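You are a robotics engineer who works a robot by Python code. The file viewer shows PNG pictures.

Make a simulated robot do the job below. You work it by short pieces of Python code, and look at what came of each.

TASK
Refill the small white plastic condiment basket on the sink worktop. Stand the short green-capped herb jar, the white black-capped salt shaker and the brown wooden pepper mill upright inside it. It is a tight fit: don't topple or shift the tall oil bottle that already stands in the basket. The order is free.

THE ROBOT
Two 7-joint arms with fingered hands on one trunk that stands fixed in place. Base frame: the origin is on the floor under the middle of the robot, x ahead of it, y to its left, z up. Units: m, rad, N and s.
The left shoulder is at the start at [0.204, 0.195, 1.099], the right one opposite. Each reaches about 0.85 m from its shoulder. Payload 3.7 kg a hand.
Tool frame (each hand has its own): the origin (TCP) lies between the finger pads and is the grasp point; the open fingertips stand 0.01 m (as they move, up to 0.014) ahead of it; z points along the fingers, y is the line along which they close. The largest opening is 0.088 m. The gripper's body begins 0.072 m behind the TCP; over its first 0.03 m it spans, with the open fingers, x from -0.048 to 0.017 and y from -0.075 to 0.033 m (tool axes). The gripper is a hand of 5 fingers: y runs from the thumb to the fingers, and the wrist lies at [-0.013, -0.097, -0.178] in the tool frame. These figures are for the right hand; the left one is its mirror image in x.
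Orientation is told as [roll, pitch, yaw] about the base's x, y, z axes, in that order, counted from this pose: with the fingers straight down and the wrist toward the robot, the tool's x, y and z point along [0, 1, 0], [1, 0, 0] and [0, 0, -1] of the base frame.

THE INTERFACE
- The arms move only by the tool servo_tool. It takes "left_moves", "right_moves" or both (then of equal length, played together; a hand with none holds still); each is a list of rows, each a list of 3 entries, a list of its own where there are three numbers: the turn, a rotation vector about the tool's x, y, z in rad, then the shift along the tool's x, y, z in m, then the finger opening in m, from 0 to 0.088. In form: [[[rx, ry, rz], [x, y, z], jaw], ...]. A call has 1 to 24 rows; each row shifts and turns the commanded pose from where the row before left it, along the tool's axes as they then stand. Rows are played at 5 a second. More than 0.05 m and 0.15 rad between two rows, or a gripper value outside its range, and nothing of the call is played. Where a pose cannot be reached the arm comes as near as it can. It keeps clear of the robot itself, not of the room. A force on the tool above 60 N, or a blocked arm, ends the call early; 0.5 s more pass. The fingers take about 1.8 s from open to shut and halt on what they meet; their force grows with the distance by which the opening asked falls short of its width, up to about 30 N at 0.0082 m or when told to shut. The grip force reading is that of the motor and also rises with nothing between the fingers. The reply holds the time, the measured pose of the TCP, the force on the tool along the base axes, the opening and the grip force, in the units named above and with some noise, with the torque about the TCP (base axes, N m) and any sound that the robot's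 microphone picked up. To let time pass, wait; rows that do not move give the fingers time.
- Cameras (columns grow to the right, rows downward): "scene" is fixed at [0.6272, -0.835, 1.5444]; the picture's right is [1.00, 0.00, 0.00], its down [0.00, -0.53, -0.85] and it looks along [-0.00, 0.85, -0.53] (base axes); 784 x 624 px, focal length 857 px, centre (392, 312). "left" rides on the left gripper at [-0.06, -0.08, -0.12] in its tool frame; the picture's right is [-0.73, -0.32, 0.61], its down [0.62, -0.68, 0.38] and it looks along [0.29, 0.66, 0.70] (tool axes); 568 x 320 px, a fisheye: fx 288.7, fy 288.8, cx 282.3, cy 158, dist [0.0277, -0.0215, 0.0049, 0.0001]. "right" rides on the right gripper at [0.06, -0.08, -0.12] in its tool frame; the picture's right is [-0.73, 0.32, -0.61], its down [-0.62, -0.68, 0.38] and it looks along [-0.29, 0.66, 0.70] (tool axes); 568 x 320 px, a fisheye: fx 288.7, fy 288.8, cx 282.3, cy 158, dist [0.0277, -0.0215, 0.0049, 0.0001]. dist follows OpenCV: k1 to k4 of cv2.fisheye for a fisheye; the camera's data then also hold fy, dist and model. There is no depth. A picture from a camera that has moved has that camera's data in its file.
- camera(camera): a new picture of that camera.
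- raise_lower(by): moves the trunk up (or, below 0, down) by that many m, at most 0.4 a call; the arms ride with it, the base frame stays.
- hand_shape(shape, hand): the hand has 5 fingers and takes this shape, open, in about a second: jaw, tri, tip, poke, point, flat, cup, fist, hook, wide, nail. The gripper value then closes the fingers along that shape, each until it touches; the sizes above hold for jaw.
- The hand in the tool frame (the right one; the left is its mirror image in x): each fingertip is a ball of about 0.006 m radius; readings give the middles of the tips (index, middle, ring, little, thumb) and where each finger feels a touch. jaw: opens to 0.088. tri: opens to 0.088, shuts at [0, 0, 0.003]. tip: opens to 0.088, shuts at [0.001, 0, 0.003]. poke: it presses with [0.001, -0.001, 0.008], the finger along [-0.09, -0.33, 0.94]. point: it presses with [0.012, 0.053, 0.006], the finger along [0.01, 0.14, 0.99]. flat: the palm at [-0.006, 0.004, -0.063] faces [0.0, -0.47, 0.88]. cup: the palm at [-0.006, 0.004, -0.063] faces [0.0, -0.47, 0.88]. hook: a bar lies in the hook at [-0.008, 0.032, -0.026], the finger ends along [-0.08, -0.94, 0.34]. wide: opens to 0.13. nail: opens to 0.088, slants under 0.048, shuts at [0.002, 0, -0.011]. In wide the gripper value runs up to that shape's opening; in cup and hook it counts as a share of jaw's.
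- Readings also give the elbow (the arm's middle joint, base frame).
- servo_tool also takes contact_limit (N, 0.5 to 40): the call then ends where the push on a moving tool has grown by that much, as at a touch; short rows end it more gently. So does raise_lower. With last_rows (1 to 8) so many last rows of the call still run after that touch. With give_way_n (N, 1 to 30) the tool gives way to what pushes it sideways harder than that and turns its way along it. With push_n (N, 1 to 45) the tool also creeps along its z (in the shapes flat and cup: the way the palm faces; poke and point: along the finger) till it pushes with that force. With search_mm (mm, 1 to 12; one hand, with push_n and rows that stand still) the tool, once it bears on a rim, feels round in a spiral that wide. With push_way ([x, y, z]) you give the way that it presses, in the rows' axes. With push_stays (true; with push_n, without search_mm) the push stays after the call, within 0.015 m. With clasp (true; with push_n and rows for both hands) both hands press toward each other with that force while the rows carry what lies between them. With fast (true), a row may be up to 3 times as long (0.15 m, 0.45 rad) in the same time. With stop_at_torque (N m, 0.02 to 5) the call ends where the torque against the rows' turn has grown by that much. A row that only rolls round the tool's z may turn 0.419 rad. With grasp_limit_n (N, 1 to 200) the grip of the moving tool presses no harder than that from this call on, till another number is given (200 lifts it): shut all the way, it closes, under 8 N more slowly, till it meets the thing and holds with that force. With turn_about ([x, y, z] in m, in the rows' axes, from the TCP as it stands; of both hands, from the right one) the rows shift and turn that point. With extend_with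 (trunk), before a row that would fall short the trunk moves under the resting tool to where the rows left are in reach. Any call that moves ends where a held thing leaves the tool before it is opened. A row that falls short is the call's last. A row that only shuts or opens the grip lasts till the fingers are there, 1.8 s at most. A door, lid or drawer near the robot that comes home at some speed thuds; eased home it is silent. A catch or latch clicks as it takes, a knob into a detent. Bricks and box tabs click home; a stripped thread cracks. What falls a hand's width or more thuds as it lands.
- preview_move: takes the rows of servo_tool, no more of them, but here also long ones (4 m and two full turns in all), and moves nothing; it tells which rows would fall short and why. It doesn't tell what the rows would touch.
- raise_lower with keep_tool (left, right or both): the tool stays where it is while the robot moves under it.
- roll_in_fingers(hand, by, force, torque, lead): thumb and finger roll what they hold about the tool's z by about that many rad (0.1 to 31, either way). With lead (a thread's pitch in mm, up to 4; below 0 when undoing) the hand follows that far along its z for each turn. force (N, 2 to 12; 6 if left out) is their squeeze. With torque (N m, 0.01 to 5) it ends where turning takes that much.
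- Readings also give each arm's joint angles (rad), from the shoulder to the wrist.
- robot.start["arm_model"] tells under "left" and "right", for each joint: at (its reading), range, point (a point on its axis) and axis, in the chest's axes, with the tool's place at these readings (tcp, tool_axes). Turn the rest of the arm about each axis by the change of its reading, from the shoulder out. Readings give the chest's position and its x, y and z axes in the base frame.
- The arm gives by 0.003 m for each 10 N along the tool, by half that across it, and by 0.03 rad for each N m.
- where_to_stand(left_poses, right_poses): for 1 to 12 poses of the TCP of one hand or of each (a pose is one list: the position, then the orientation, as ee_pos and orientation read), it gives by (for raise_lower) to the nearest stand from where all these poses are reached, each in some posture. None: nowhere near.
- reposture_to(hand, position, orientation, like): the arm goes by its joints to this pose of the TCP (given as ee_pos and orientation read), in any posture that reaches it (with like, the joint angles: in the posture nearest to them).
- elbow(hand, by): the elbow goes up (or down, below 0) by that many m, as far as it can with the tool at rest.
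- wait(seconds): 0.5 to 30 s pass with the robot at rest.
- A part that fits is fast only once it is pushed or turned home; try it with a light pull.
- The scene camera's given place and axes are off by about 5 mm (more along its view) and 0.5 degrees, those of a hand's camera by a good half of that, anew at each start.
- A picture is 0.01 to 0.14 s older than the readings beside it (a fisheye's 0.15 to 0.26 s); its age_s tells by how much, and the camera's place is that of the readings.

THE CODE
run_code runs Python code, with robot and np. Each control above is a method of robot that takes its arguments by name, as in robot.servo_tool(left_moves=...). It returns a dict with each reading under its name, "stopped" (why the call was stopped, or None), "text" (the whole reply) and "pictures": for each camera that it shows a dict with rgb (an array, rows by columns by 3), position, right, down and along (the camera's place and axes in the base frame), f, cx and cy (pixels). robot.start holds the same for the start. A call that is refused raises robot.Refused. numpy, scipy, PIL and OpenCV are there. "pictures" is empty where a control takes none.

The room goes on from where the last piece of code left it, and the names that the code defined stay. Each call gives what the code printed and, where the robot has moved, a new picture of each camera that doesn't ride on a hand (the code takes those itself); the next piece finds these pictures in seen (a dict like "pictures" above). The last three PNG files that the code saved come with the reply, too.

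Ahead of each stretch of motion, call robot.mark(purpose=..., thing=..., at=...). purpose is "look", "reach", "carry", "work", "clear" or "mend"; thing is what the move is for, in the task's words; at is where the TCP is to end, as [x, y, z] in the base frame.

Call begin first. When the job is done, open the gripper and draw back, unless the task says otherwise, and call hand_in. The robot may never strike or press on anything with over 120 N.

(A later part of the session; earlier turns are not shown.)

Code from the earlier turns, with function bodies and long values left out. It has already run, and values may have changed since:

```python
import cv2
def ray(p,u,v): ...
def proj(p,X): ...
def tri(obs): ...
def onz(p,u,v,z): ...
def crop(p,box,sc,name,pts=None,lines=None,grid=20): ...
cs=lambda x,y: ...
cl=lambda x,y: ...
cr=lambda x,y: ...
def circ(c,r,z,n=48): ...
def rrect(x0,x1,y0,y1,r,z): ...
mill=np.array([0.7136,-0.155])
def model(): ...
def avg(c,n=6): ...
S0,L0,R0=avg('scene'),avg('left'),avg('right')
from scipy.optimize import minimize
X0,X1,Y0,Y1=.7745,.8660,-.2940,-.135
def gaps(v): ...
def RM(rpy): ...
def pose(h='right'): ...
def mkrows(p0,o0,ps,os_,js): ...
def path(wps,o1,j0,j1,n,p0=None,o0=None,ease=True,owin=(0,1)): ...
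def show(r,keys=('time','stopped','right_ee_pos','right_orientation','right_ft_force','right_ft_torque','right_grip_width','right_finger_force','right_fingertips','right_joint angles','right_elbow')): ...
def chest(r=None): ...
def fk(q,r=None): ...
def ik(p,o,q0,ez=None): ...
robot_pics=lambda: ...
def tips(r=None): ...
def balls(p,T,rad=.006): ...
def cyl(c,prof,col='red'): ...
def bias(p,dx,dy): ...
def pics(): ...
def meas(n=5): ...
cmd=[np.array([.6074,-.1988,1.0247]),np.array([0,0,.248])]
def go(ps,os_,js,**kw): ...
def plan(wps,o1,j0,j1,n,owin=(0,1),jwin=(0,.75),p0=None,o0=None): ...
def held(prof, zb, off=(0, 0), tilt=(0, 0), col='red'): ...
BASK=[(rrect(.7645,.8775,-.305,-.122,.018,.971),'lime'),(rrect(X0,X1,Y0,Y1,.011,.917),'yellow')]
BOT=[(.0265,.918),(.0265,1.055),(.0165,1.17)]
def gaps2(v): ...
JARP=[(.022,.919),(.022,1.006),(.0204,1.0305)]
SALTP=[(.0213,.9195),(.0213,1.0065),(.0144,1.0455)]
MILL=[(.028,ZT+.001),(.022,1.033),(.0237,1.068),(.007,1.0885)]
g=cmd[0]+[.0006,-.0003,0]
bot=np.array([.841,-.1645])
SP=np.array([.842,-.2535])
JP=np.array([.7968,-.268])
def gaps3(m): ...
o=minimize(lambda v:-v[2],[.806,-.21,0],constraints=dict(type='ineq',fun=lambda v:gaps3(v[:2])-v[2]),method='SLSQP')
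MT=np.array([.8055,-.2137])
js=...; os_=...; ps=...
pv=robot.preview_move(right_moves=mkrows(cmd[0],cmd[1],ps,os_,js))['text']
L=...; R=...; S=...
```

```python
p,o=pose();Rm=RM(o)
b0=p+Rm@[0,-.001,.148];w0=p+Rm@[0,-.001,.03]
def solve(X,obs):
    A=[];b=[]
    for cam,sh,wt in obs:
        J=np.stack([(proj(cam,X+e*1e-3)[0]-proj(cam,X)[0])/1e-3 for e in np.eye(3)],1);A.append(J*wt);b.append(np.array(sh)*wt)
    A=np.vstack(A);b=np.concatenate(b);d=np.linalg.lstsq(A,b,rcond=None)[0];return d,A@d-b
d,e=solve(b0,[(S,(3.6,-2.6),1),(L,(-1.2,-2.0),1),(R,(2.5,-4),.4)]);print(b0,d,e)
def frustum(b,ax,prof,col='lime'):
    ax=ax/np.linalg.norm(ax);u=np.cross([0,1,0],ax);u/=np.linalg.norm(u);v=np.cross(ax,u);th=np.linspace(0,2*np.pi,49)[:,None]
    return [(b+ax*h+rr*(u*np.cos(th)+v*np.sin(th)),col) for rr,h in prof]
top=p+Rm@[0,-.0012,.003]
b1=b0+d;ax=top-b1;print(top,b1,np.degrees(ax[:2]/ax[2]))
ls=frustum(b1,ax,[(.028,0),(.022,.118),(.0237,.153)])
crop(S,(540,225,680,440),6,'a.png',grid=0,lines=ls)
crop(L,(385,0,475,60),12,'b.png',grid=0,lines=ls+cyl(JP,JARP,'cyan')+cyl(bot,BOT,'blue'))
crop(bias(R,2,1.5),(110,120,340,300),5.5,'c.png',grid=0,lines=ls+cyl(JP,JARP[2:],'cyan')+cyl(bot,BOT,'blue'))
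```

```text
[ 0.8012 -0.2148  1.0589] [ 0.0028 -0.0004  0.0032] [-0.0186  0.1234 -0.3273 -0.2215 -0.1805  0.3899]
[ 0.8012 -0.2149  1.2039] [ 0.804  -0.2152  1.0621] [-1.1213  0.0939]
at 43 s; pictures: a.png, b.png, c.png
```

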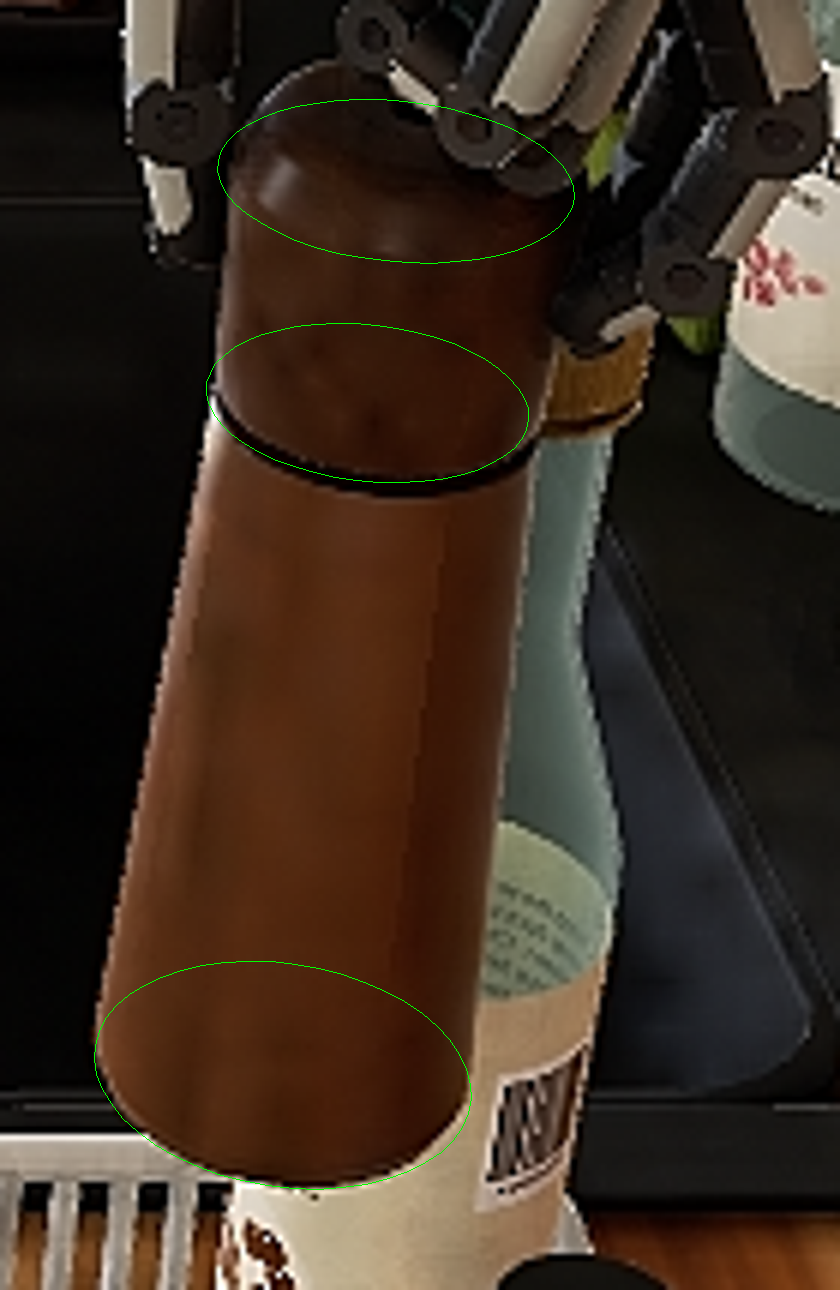

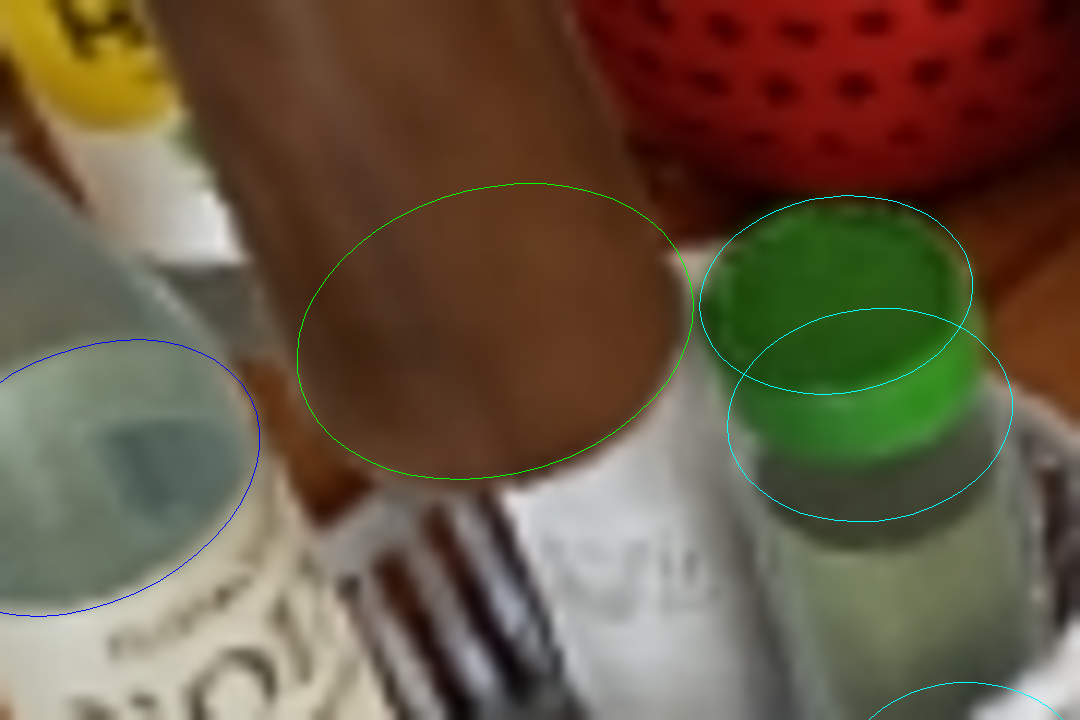

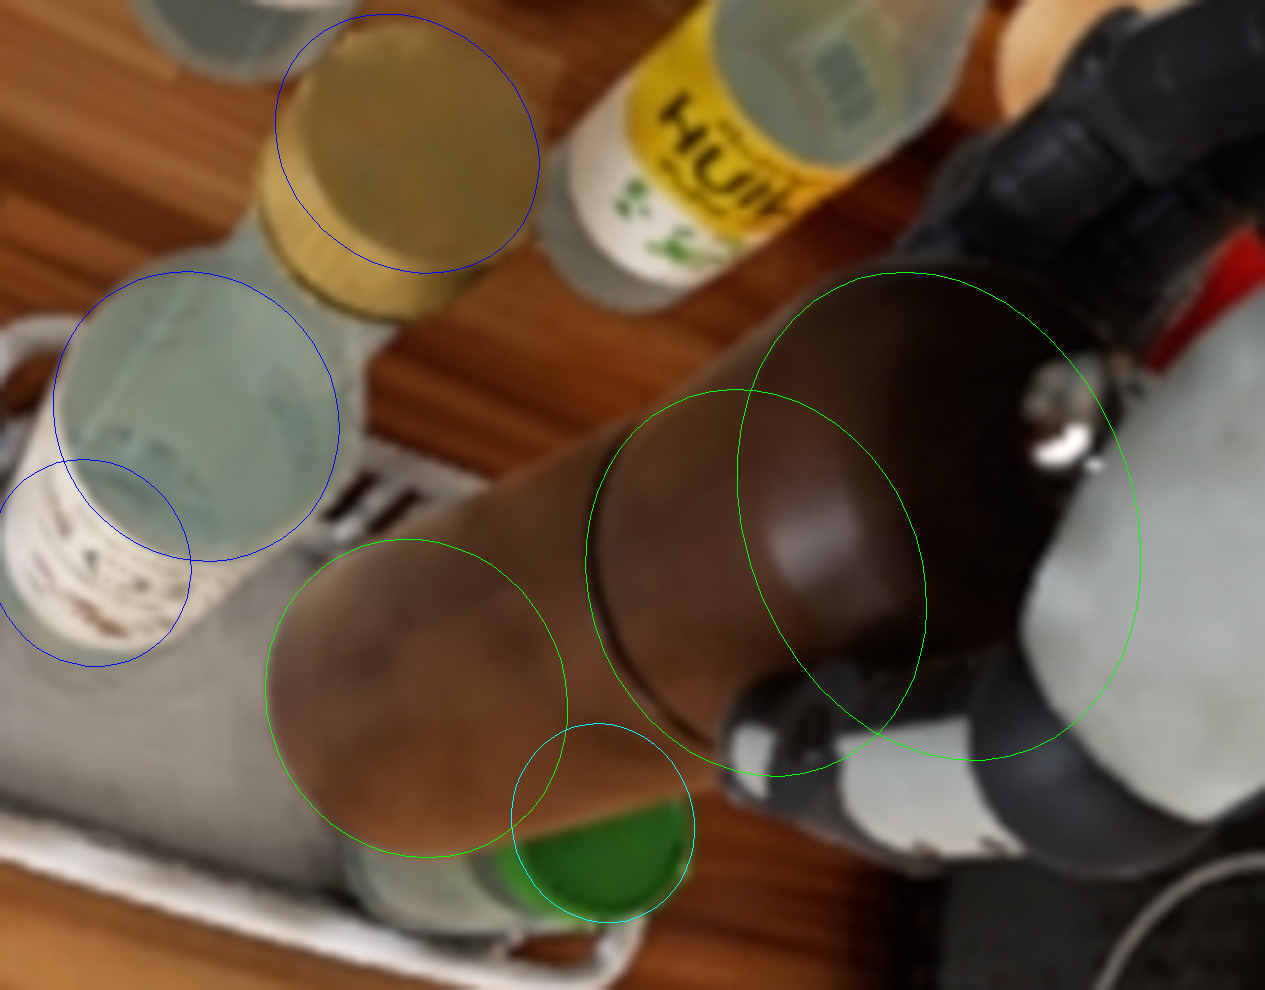

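```python
c=cmd[0][:2]+[.0014,-.0001];print(c)
ps,os_,js=plan([[c[0],c[1],1.185],[c[0],c[1],1.079]],[0,0,-.3],0,0,13)
r=go(ps,os_,js)
if r['stopped'] is None:
    r=go([[c[0],c[1],z] for z in (1.074,1.070,1.067,1.065,1.063,1.061,1.059)],[[0,0,-.3]]*7,[0]*7,contact_limit=3)
S,L,R=pics()
MILLP=[(.028,.9185),(.022,1.0365),(.0237,1.0715)]
ls=BASK+cyl(MT,MILLP)+cyl(JP,JARP,'cyan')+cyl(SP,SALTP,'cyan')+cyl(bot,BOT,'blue')
crop(S,(500,250,720,610),3.7,'a.png',grid=0,lines=ls)
crop(L,(350,0,500,130),8,'b.png',grid=0,lines=ls)
crop(bias(R,2,1.5),(40,20,400,320),3.5,'c.png',grid=0,lines=ls)
```

```text
[ 0.8029 -0.2171]
time: 46.3
right_ee_pos: [0.8046, -0.2172, 1.0797]
right_orientation: [0.002, 0.002, -0.3]
right_ft_force: [0.1, -0.4, -2.6]
right_ft_torque: [-0.04, 0.06, 0.0]
right_grip_width: 0.036
right_finger_force: 17.6
right_shape: tri
right_fingertips: [[0.0075, 0.0235, 0.0027], [-0.0074, 0.0232, 0.0031], [-0.0208, -0.0047, -0.0538], [-0.0307, -0.0045, -0.0591], [-0.0007, -0.0278, 0.0028]]
right_touch: [[0.0054, 0.0206, 0.0032], [-0.0061, 0.0208, 0.0034], -, -, [-0.0006, -0.0252, 0.0022]]
right_joint angles: [2.313, 0.677, -1.379, 1.412, 1.121, -1.55, 0.976]
right_elbow: [0.4769, -0.3776, 1.1538]
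right joints allow a turn about the tool's z of: [1.571, -1.745]
trunk travel left (down, up): [-0.125, 0.291]
chest position: [0.1873, 0.0003, 1.1097]
time: 48.1
right_ee_pos: [0.8026, -0.2161, 1.0656]
right_orientation: [0.002, 0.003, -0.297]
right_ft_force: [1.2, 0.1, -1.1]
right_ft_torque: [0.01, 0.0, 0.02]
right_grip_width: 0.0358
right_finger_force: 18.3
right_shape: tri
right_fingertips: [[0.0075, 0.0235, 0.0027], [-0.0074, 0.0232, 0.0031], [-0.0208, -0.0047, -0.0538], [-0.0307, -0.0045, -0.0591], [0.0013, -0.0286, 0.0016]]
right_touch: [[0.0055, 0.0211, 0.0035], [-0.0061, 0.0208, 0.0029], -, -, [0.0012, -0.0233, 0.0014]]
right_joint angles: [2.286, 0.686, -1.379, 1.433, 1.103, -1.538, 0.993]
right_elbow: [0.4761, -0.3857, 1.1472]
right joints allow a turn about the tool's z of: [1.571, -1.92]
trunk travel left (down, up): [-0.124, 0.291]
chest position: [0.1873, 0.0002, 1.1096]
stopped in row 6 (right hand): the force on the tool changed by as much as was asked; the commanded pose now lies on the row's line, as far along as the tool got
at 48 s; pictures: scene, a.png, b.png, c.png
```

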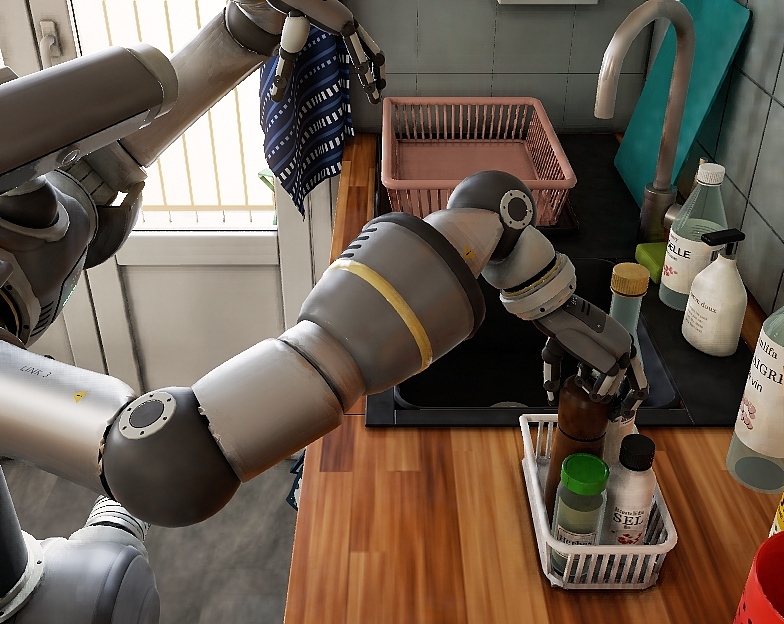

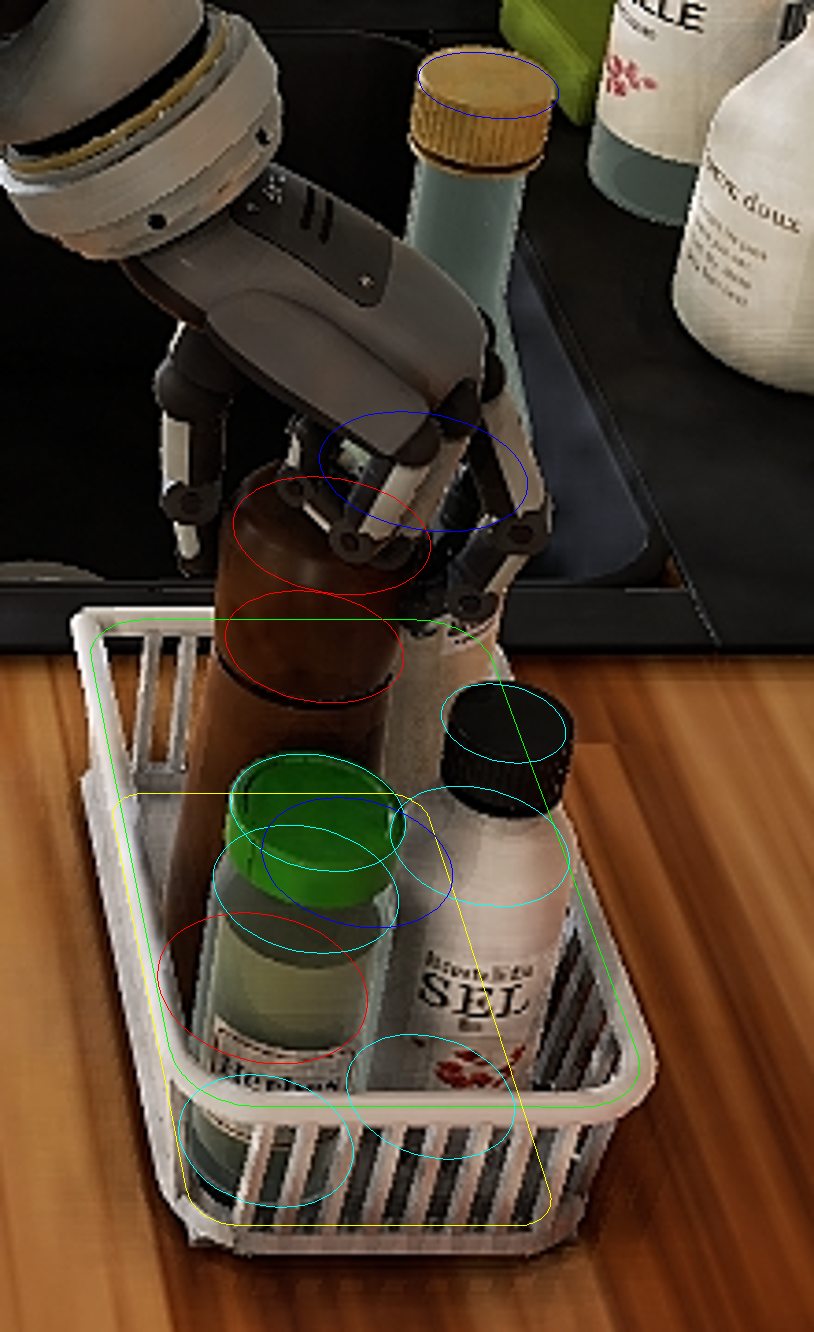

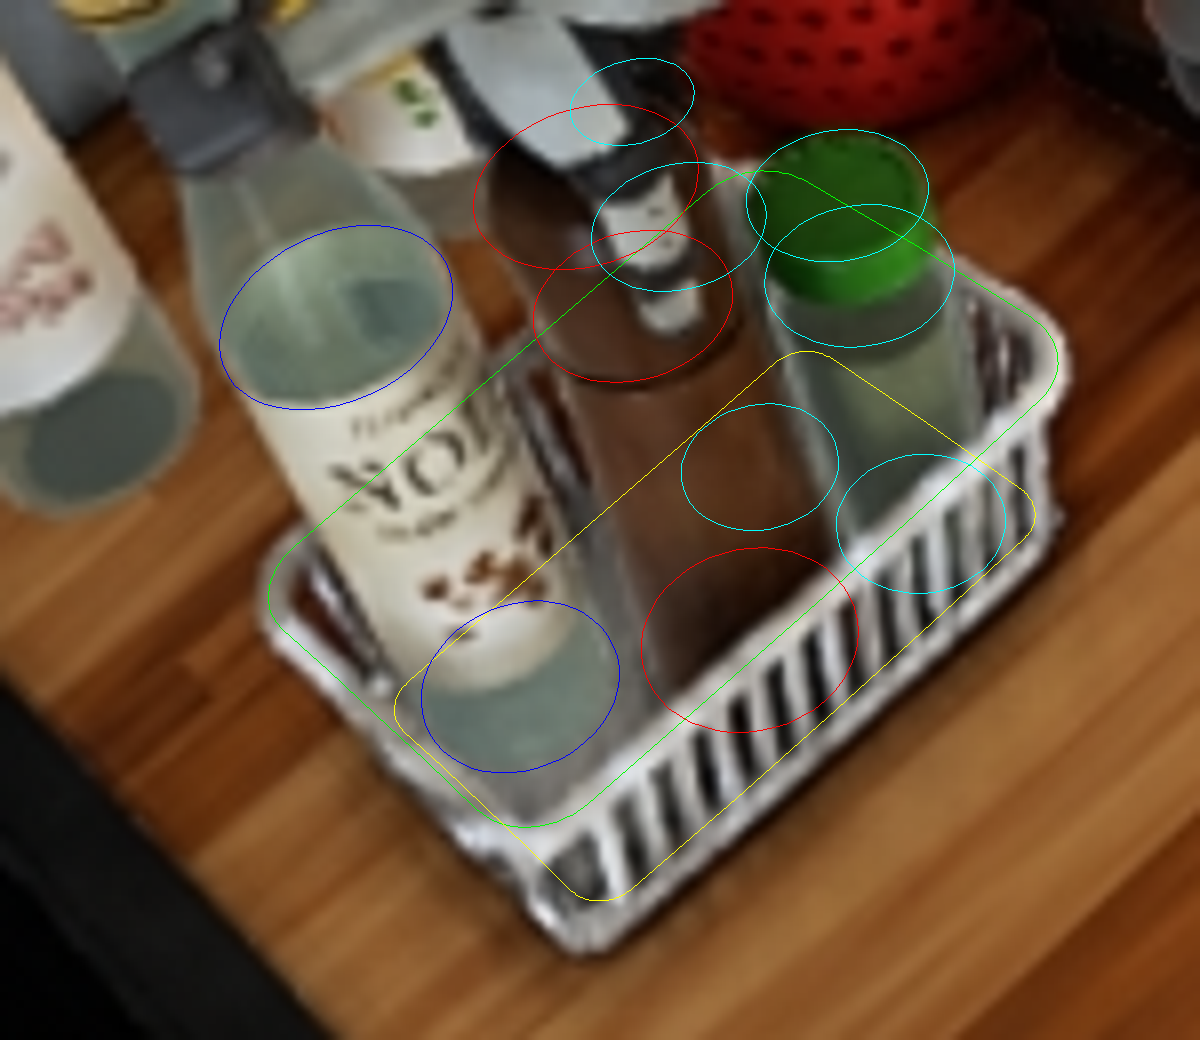

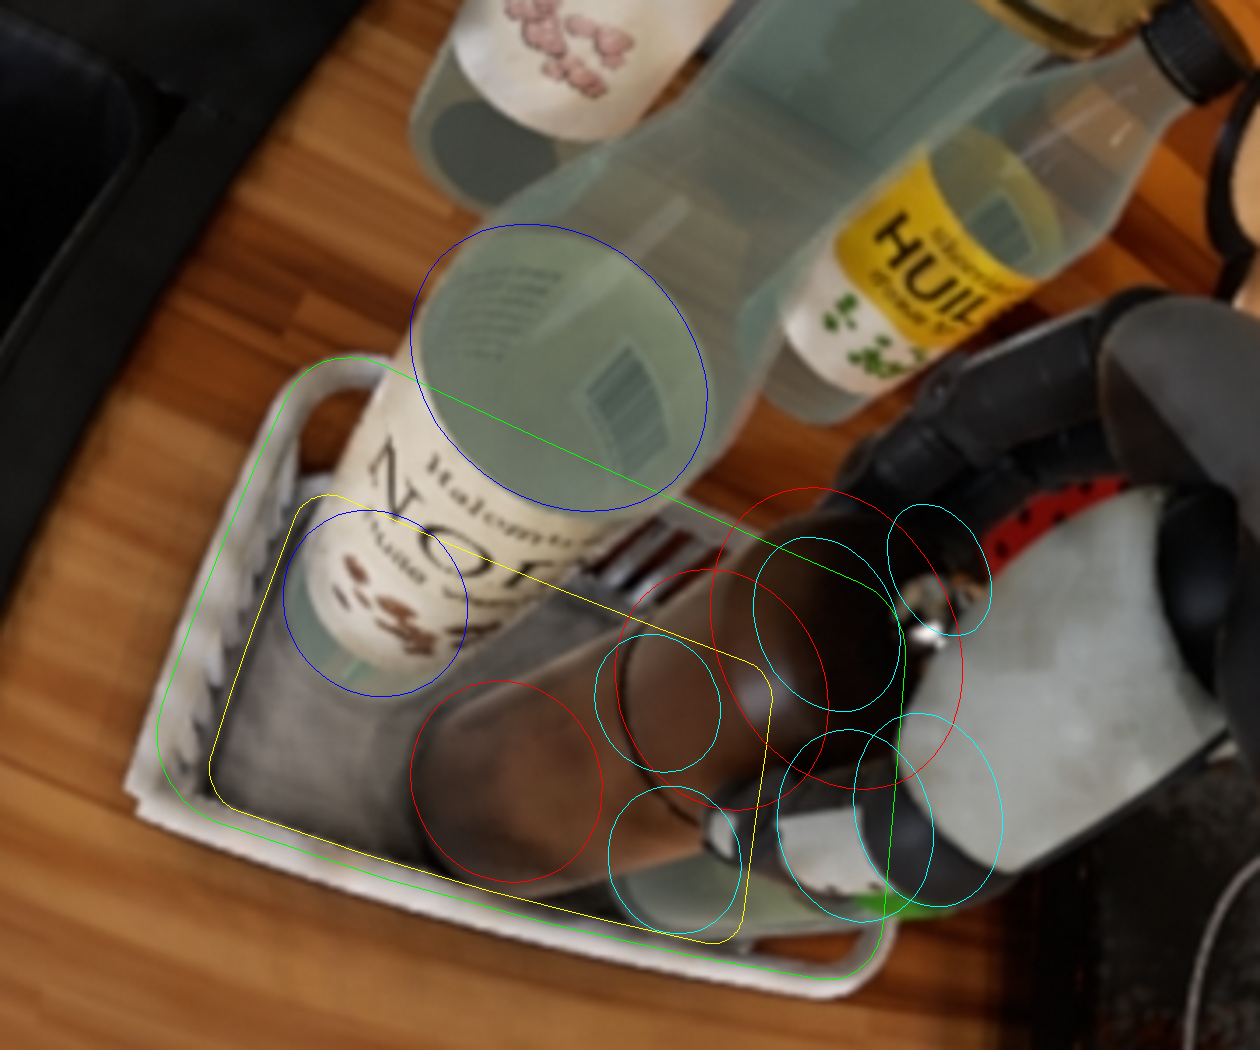

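```python
cmd[0]=np.array([c[0],c[1],1.0655]);cmd[1]=np.array([0,0,-.3])
robot.mark(purpose='clear',thing='brown wooden pepper mill',at=[.63,-.27,1.19])
r=go([[c[0]+.0005,c[1],1.0645]]*2,[[0,0,-.3]]*2,[.049,.062])
ps,os_,js=plan([[c[0]+.0005,c[1],1.105],[c[0]-.006,c[1]-.003,1.135],[.74,-.24,1.175],[.63,-.27,1.19]],[0,0,0],.062,.075,12,owin=(.4,1),jwin=(.5,1))
r=go(ps,os_,js)
S,L,R=pics()
crop(S,(500,250,720,610),3.7,'a.png',grid=0)
crop(L,(350,0,500,130),8,'b.png',grid=0)
crop(R,(0,0,568,320),2.5,'c.png',grid=0)
# bottle and basket against the start
g0=cv2.cvtColor(S0['rgb'],cv2.COLOR_RGB2GRAY).astype(np.float32);g1=cv2.cvtColor(S['rgb'],cv2.COLOR_RGB2GRAY).astype(np.float32)
for nm,(x0,y0,x1,y1) in dict(cap=(606,258,654,302),label=(612,385,642,430),basket=(640,520,682,590)).items():
    m=cv2.matchTemplate(g1[y0-6:y1+6,x0-6:x1+6],g0[y0:y1,x0:x1],cv2.TM_CCOEFF_NORMED);print(nm,np.array(np.unravel_index(m.argmax(),m.shape))-6,m.max())
```

```text
time: 49.5
right_ee_pos: [0.8028, -0.2171, 1.0649]
right_orientation: [0.002, 0.003, -0.297]
right_ft_force: [-0.2, 0.4, 0.0]
right_ft_torque: [0.0, 0.01, -0.01]
right_grip_width: 0.062
right_finger_force: 0.0
right_shape: tri
right_fingertips: [[0.0083, 0.038, 0.0022], [-0.0074, 0.037, 0.0042], [-0.0206, -0.0061, -0.05], [-0.0316, -0.007, -0.0537], [0.0007, -0.039, 0.0027]]
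right_joint angles: [2.283, 0.686, -1.379, 1.435, 1.101, -1.536, 0.995]
right_elbow: [0.4757, -0.3841, 1.1481]
right joints allow a turn about the tool's z of: [1.571, -1.745]
trunk travel left (down, up): [-0.124, 0.291]
chest position: [0.1872, 0.0003, 1.1097]
time: 52.4
right_ee_pos: [0.6306, -0.2688, 1.1902]
right_orientation: [-0.004, 0.0, -0.006]
right_ft_force: [-0.3, 0.1, 0.2]
right_ft_torque: [-0.04, 0.02, 0.01]
right_grip_width: 0.0747
right_finger_force: 0.0
right_shape: tri
right_fingertips: [[0.0085, 0.0439, 0.0031], [-0.0072, 0.0443, 0.0042], [-0.0211, -0.006, -0.0472], [-0.0301, -0.0078, -0.0523], [-0.0002, -0.0439, 0.0013]]
right_joint angles: [2.485, 1.042, -1.147, 1.848, 1.477, -1.784, 0.77]
right_elbow: [0.38, -0.4691, 1.1785]
right joints allow a turn about the tool's z of: [1.047, -1.92]
trunk travel left (down, up): [-0.124, 0.291]
chest position: [0.1878, 0.0003, 1.1092]
cap [0 0] 0.99154466
label [0 0] 0.79054064
basket [0 0] 0.81905854
at 52 s; pictures: scene, a.png, b.png, c.png
```

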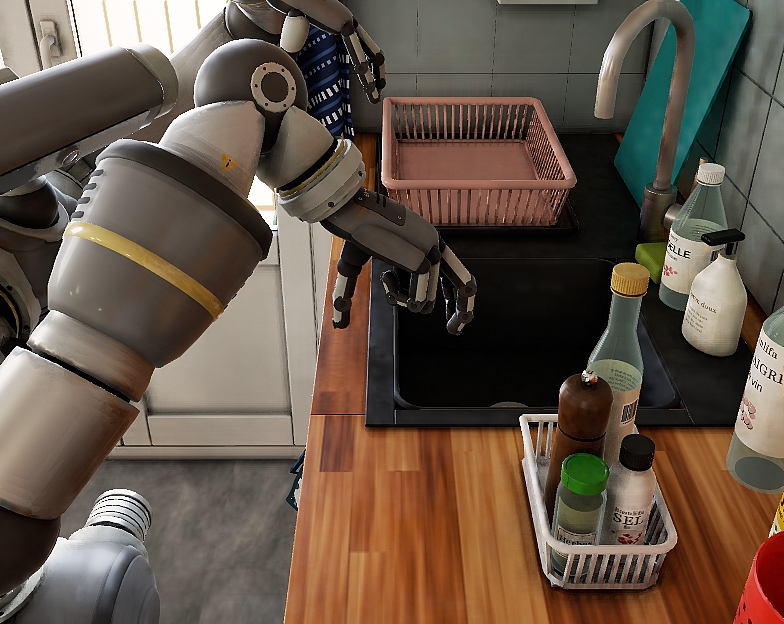

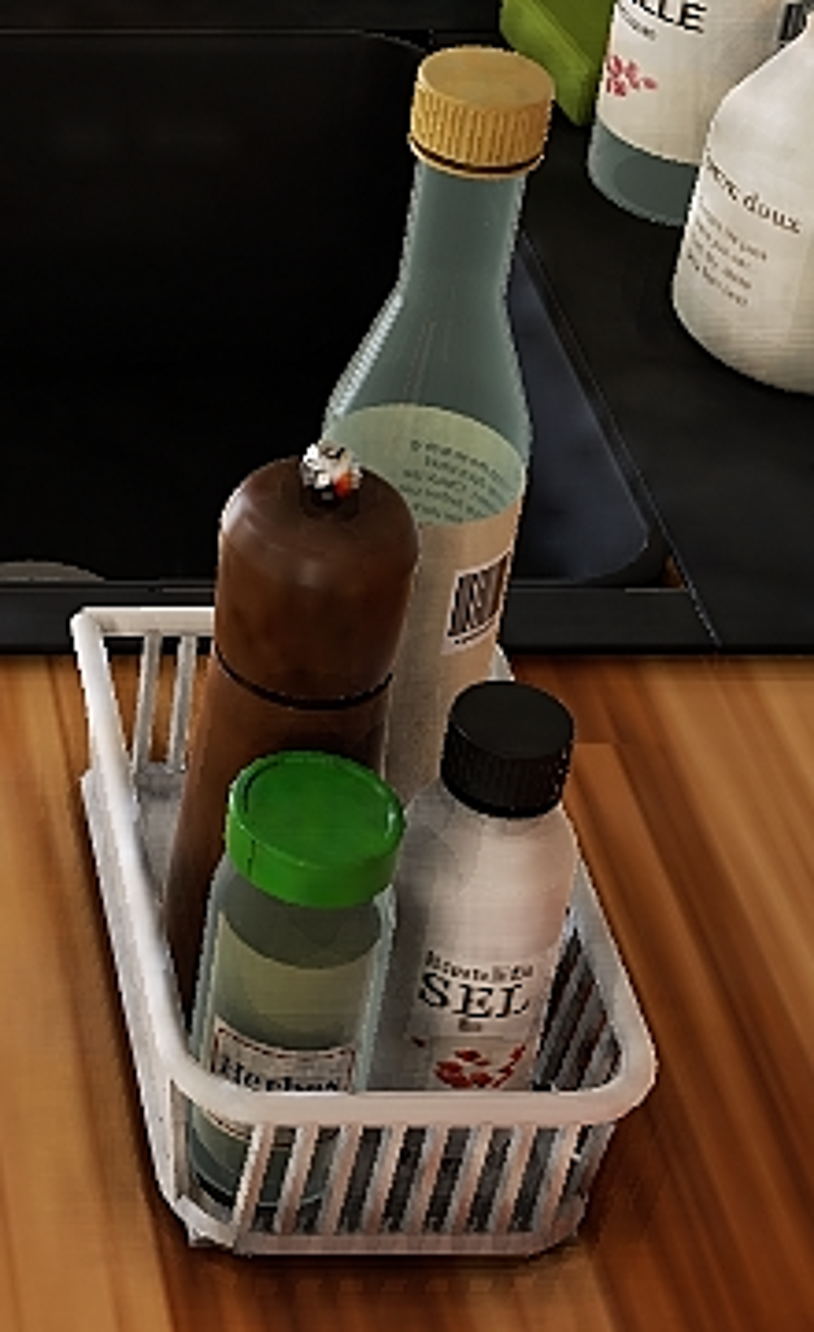

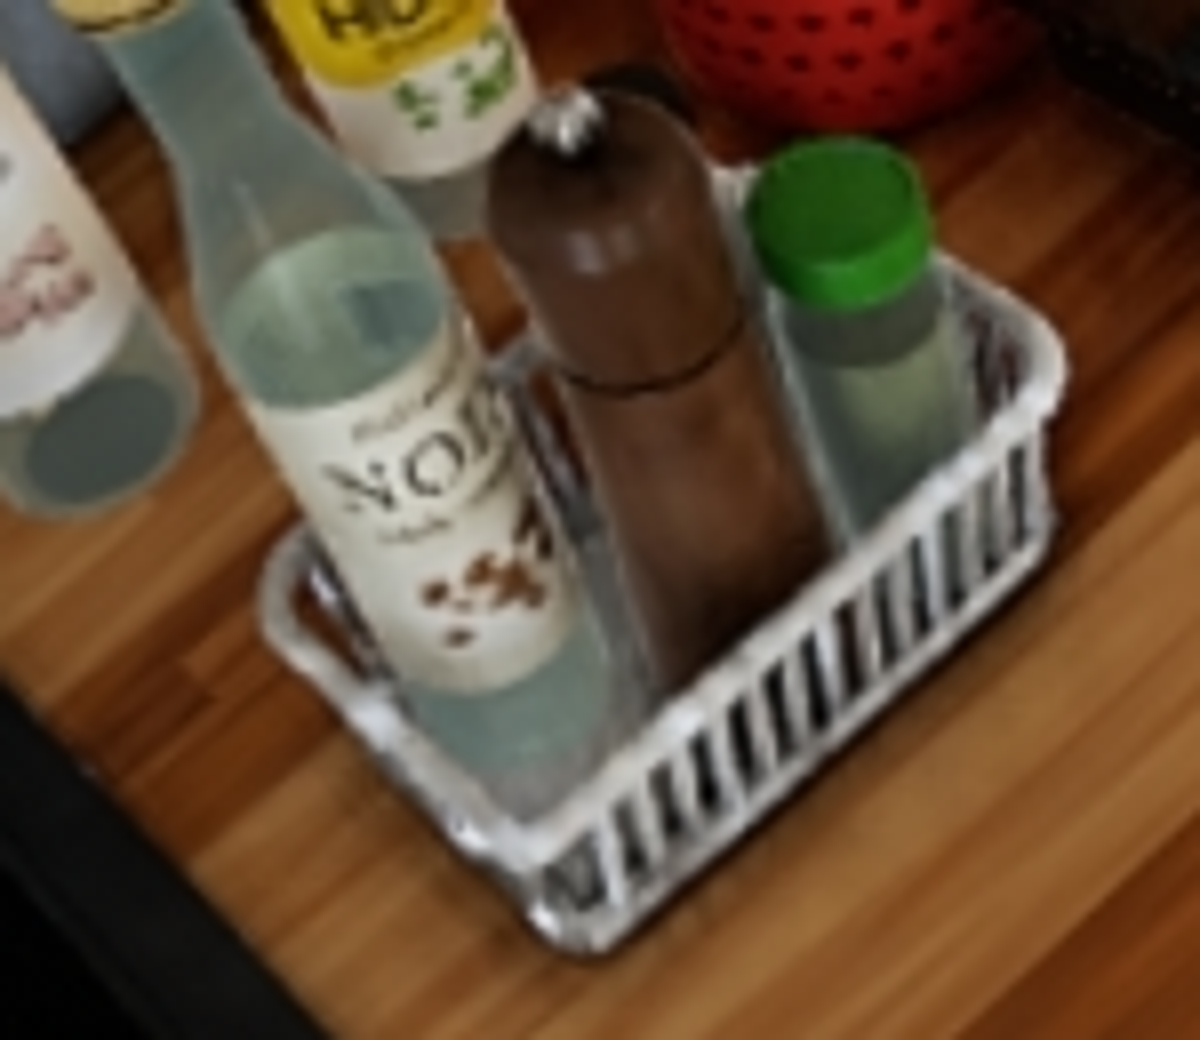

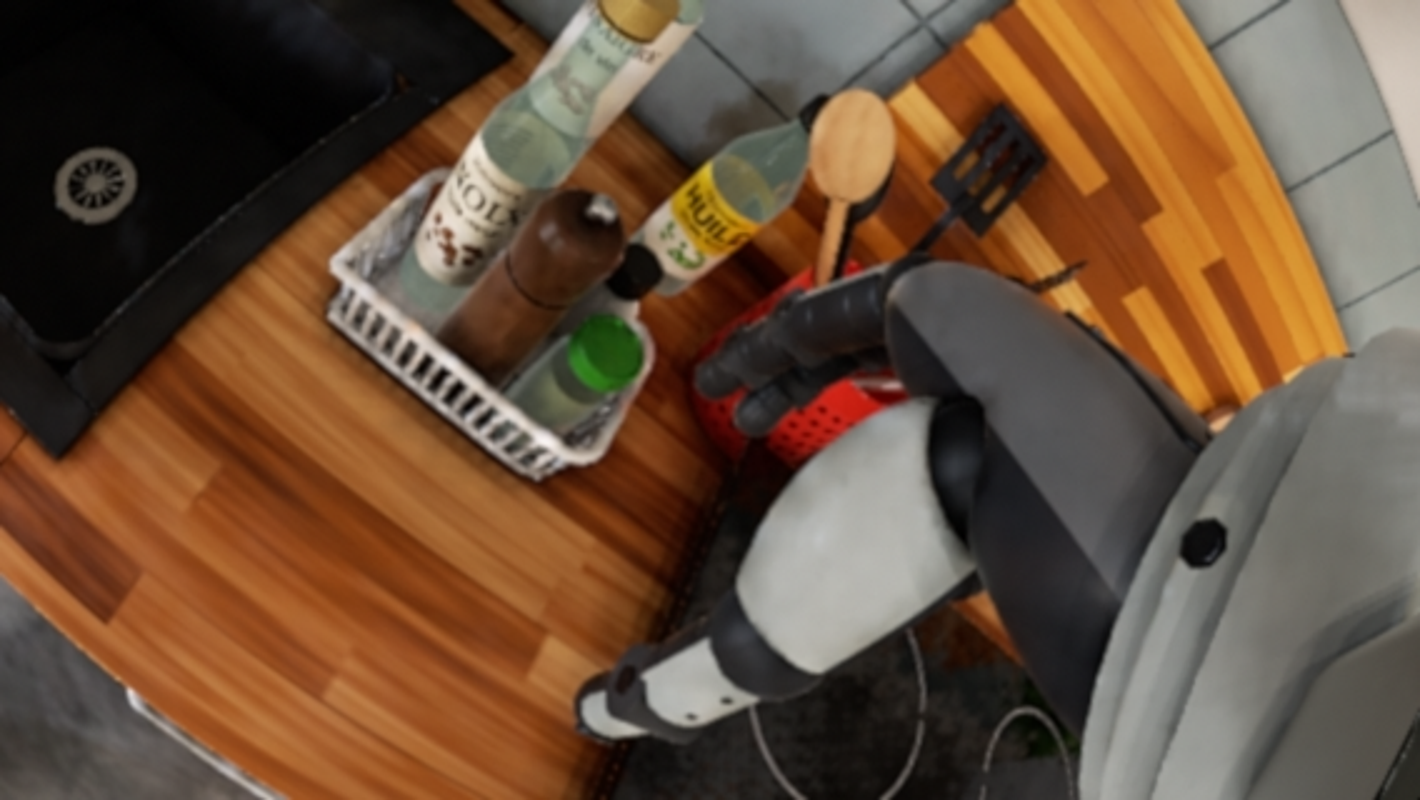

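```python
K,e=tri([(S,589.0,375.7),(L,420.3,14.5)]);print('knob',K,e,'rise over start',K[2]-1.0885)
ls=cyl(K[:2],MILLP)+cyl(JP,JARP,'cyan')+cyl(SP+[.001,0],SALTP,'cyan')
crop(S,(520,355,690,600),5,'a.png',grid=0,lines=ls)
crop(L,(380,0,495,125),10,'b.png',grid=0,lines=ls)
```

```text
knob [ 0.8027 -0.2134  1.0911] [array([-0.5,  0.4]), array([-0.3, -0.2])] rise over start 0.0026336176341883455
at 52 s; pictures: a.png, b.png
```

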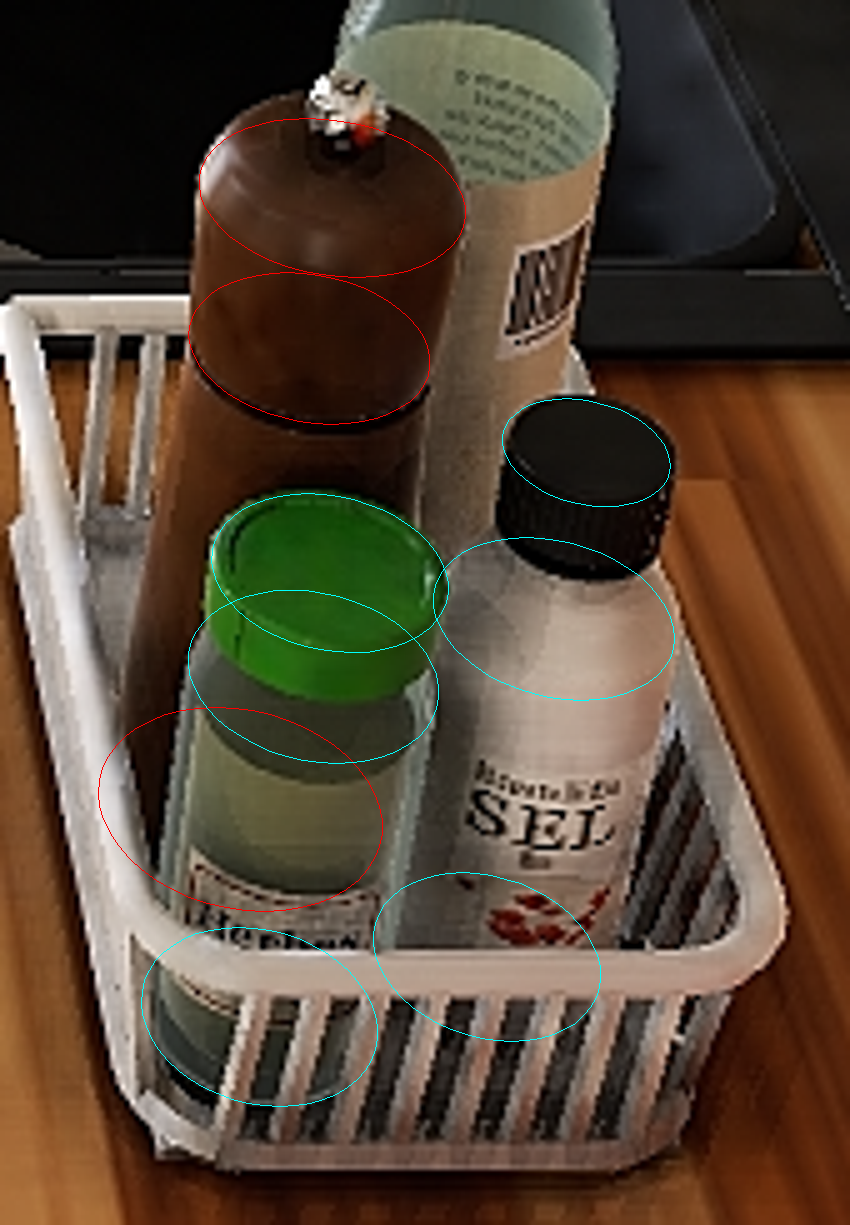

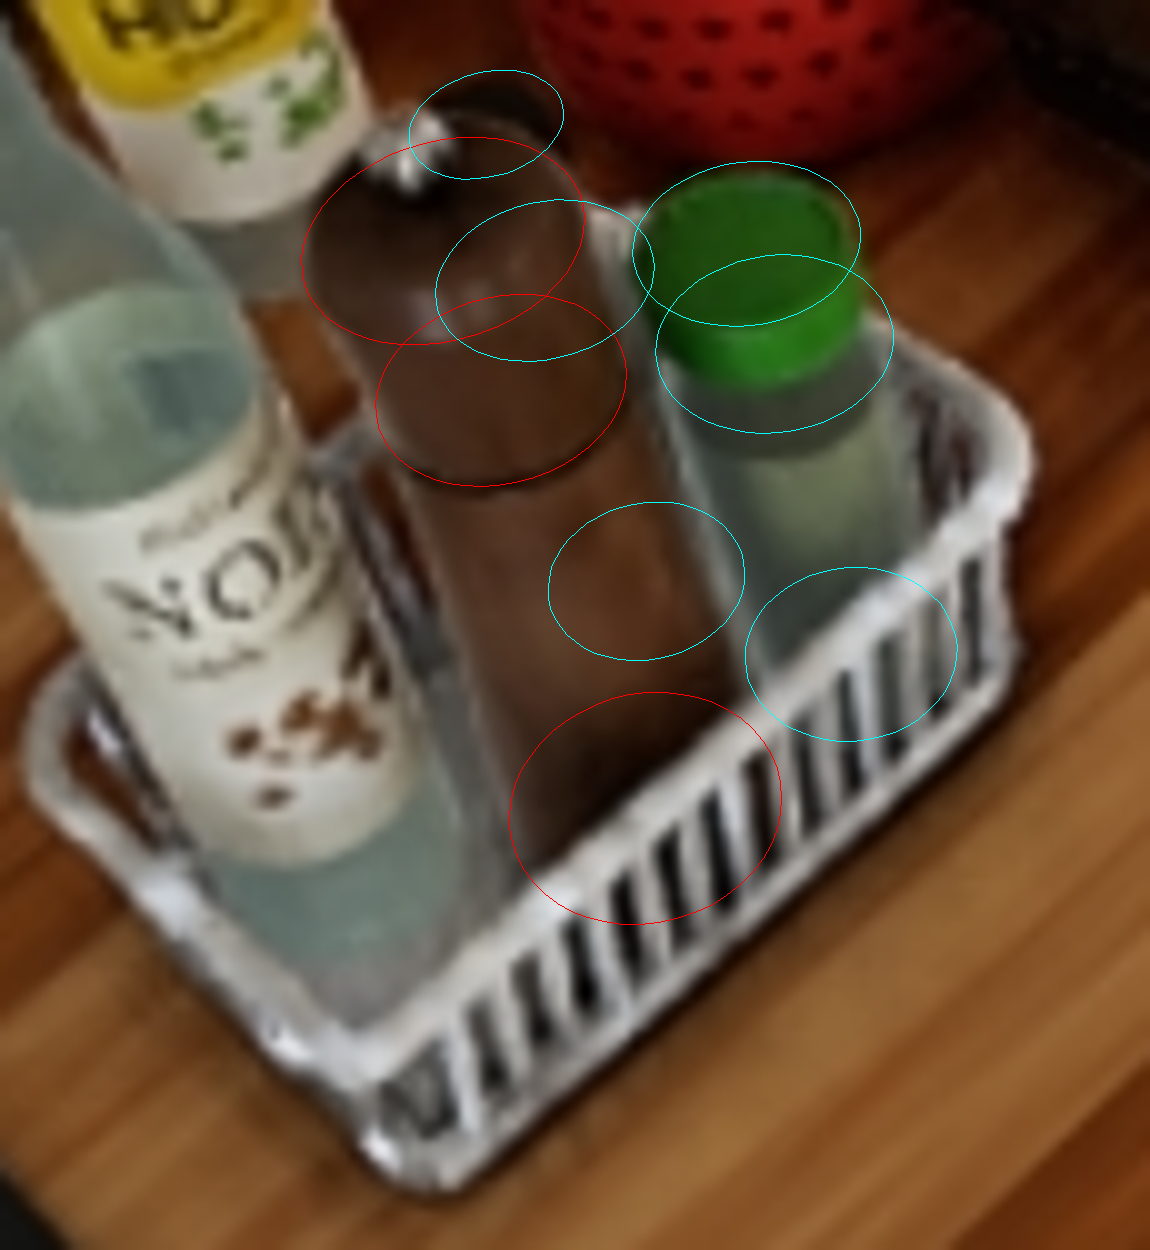

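Request:
hand_in()

```text
Handed in.
```

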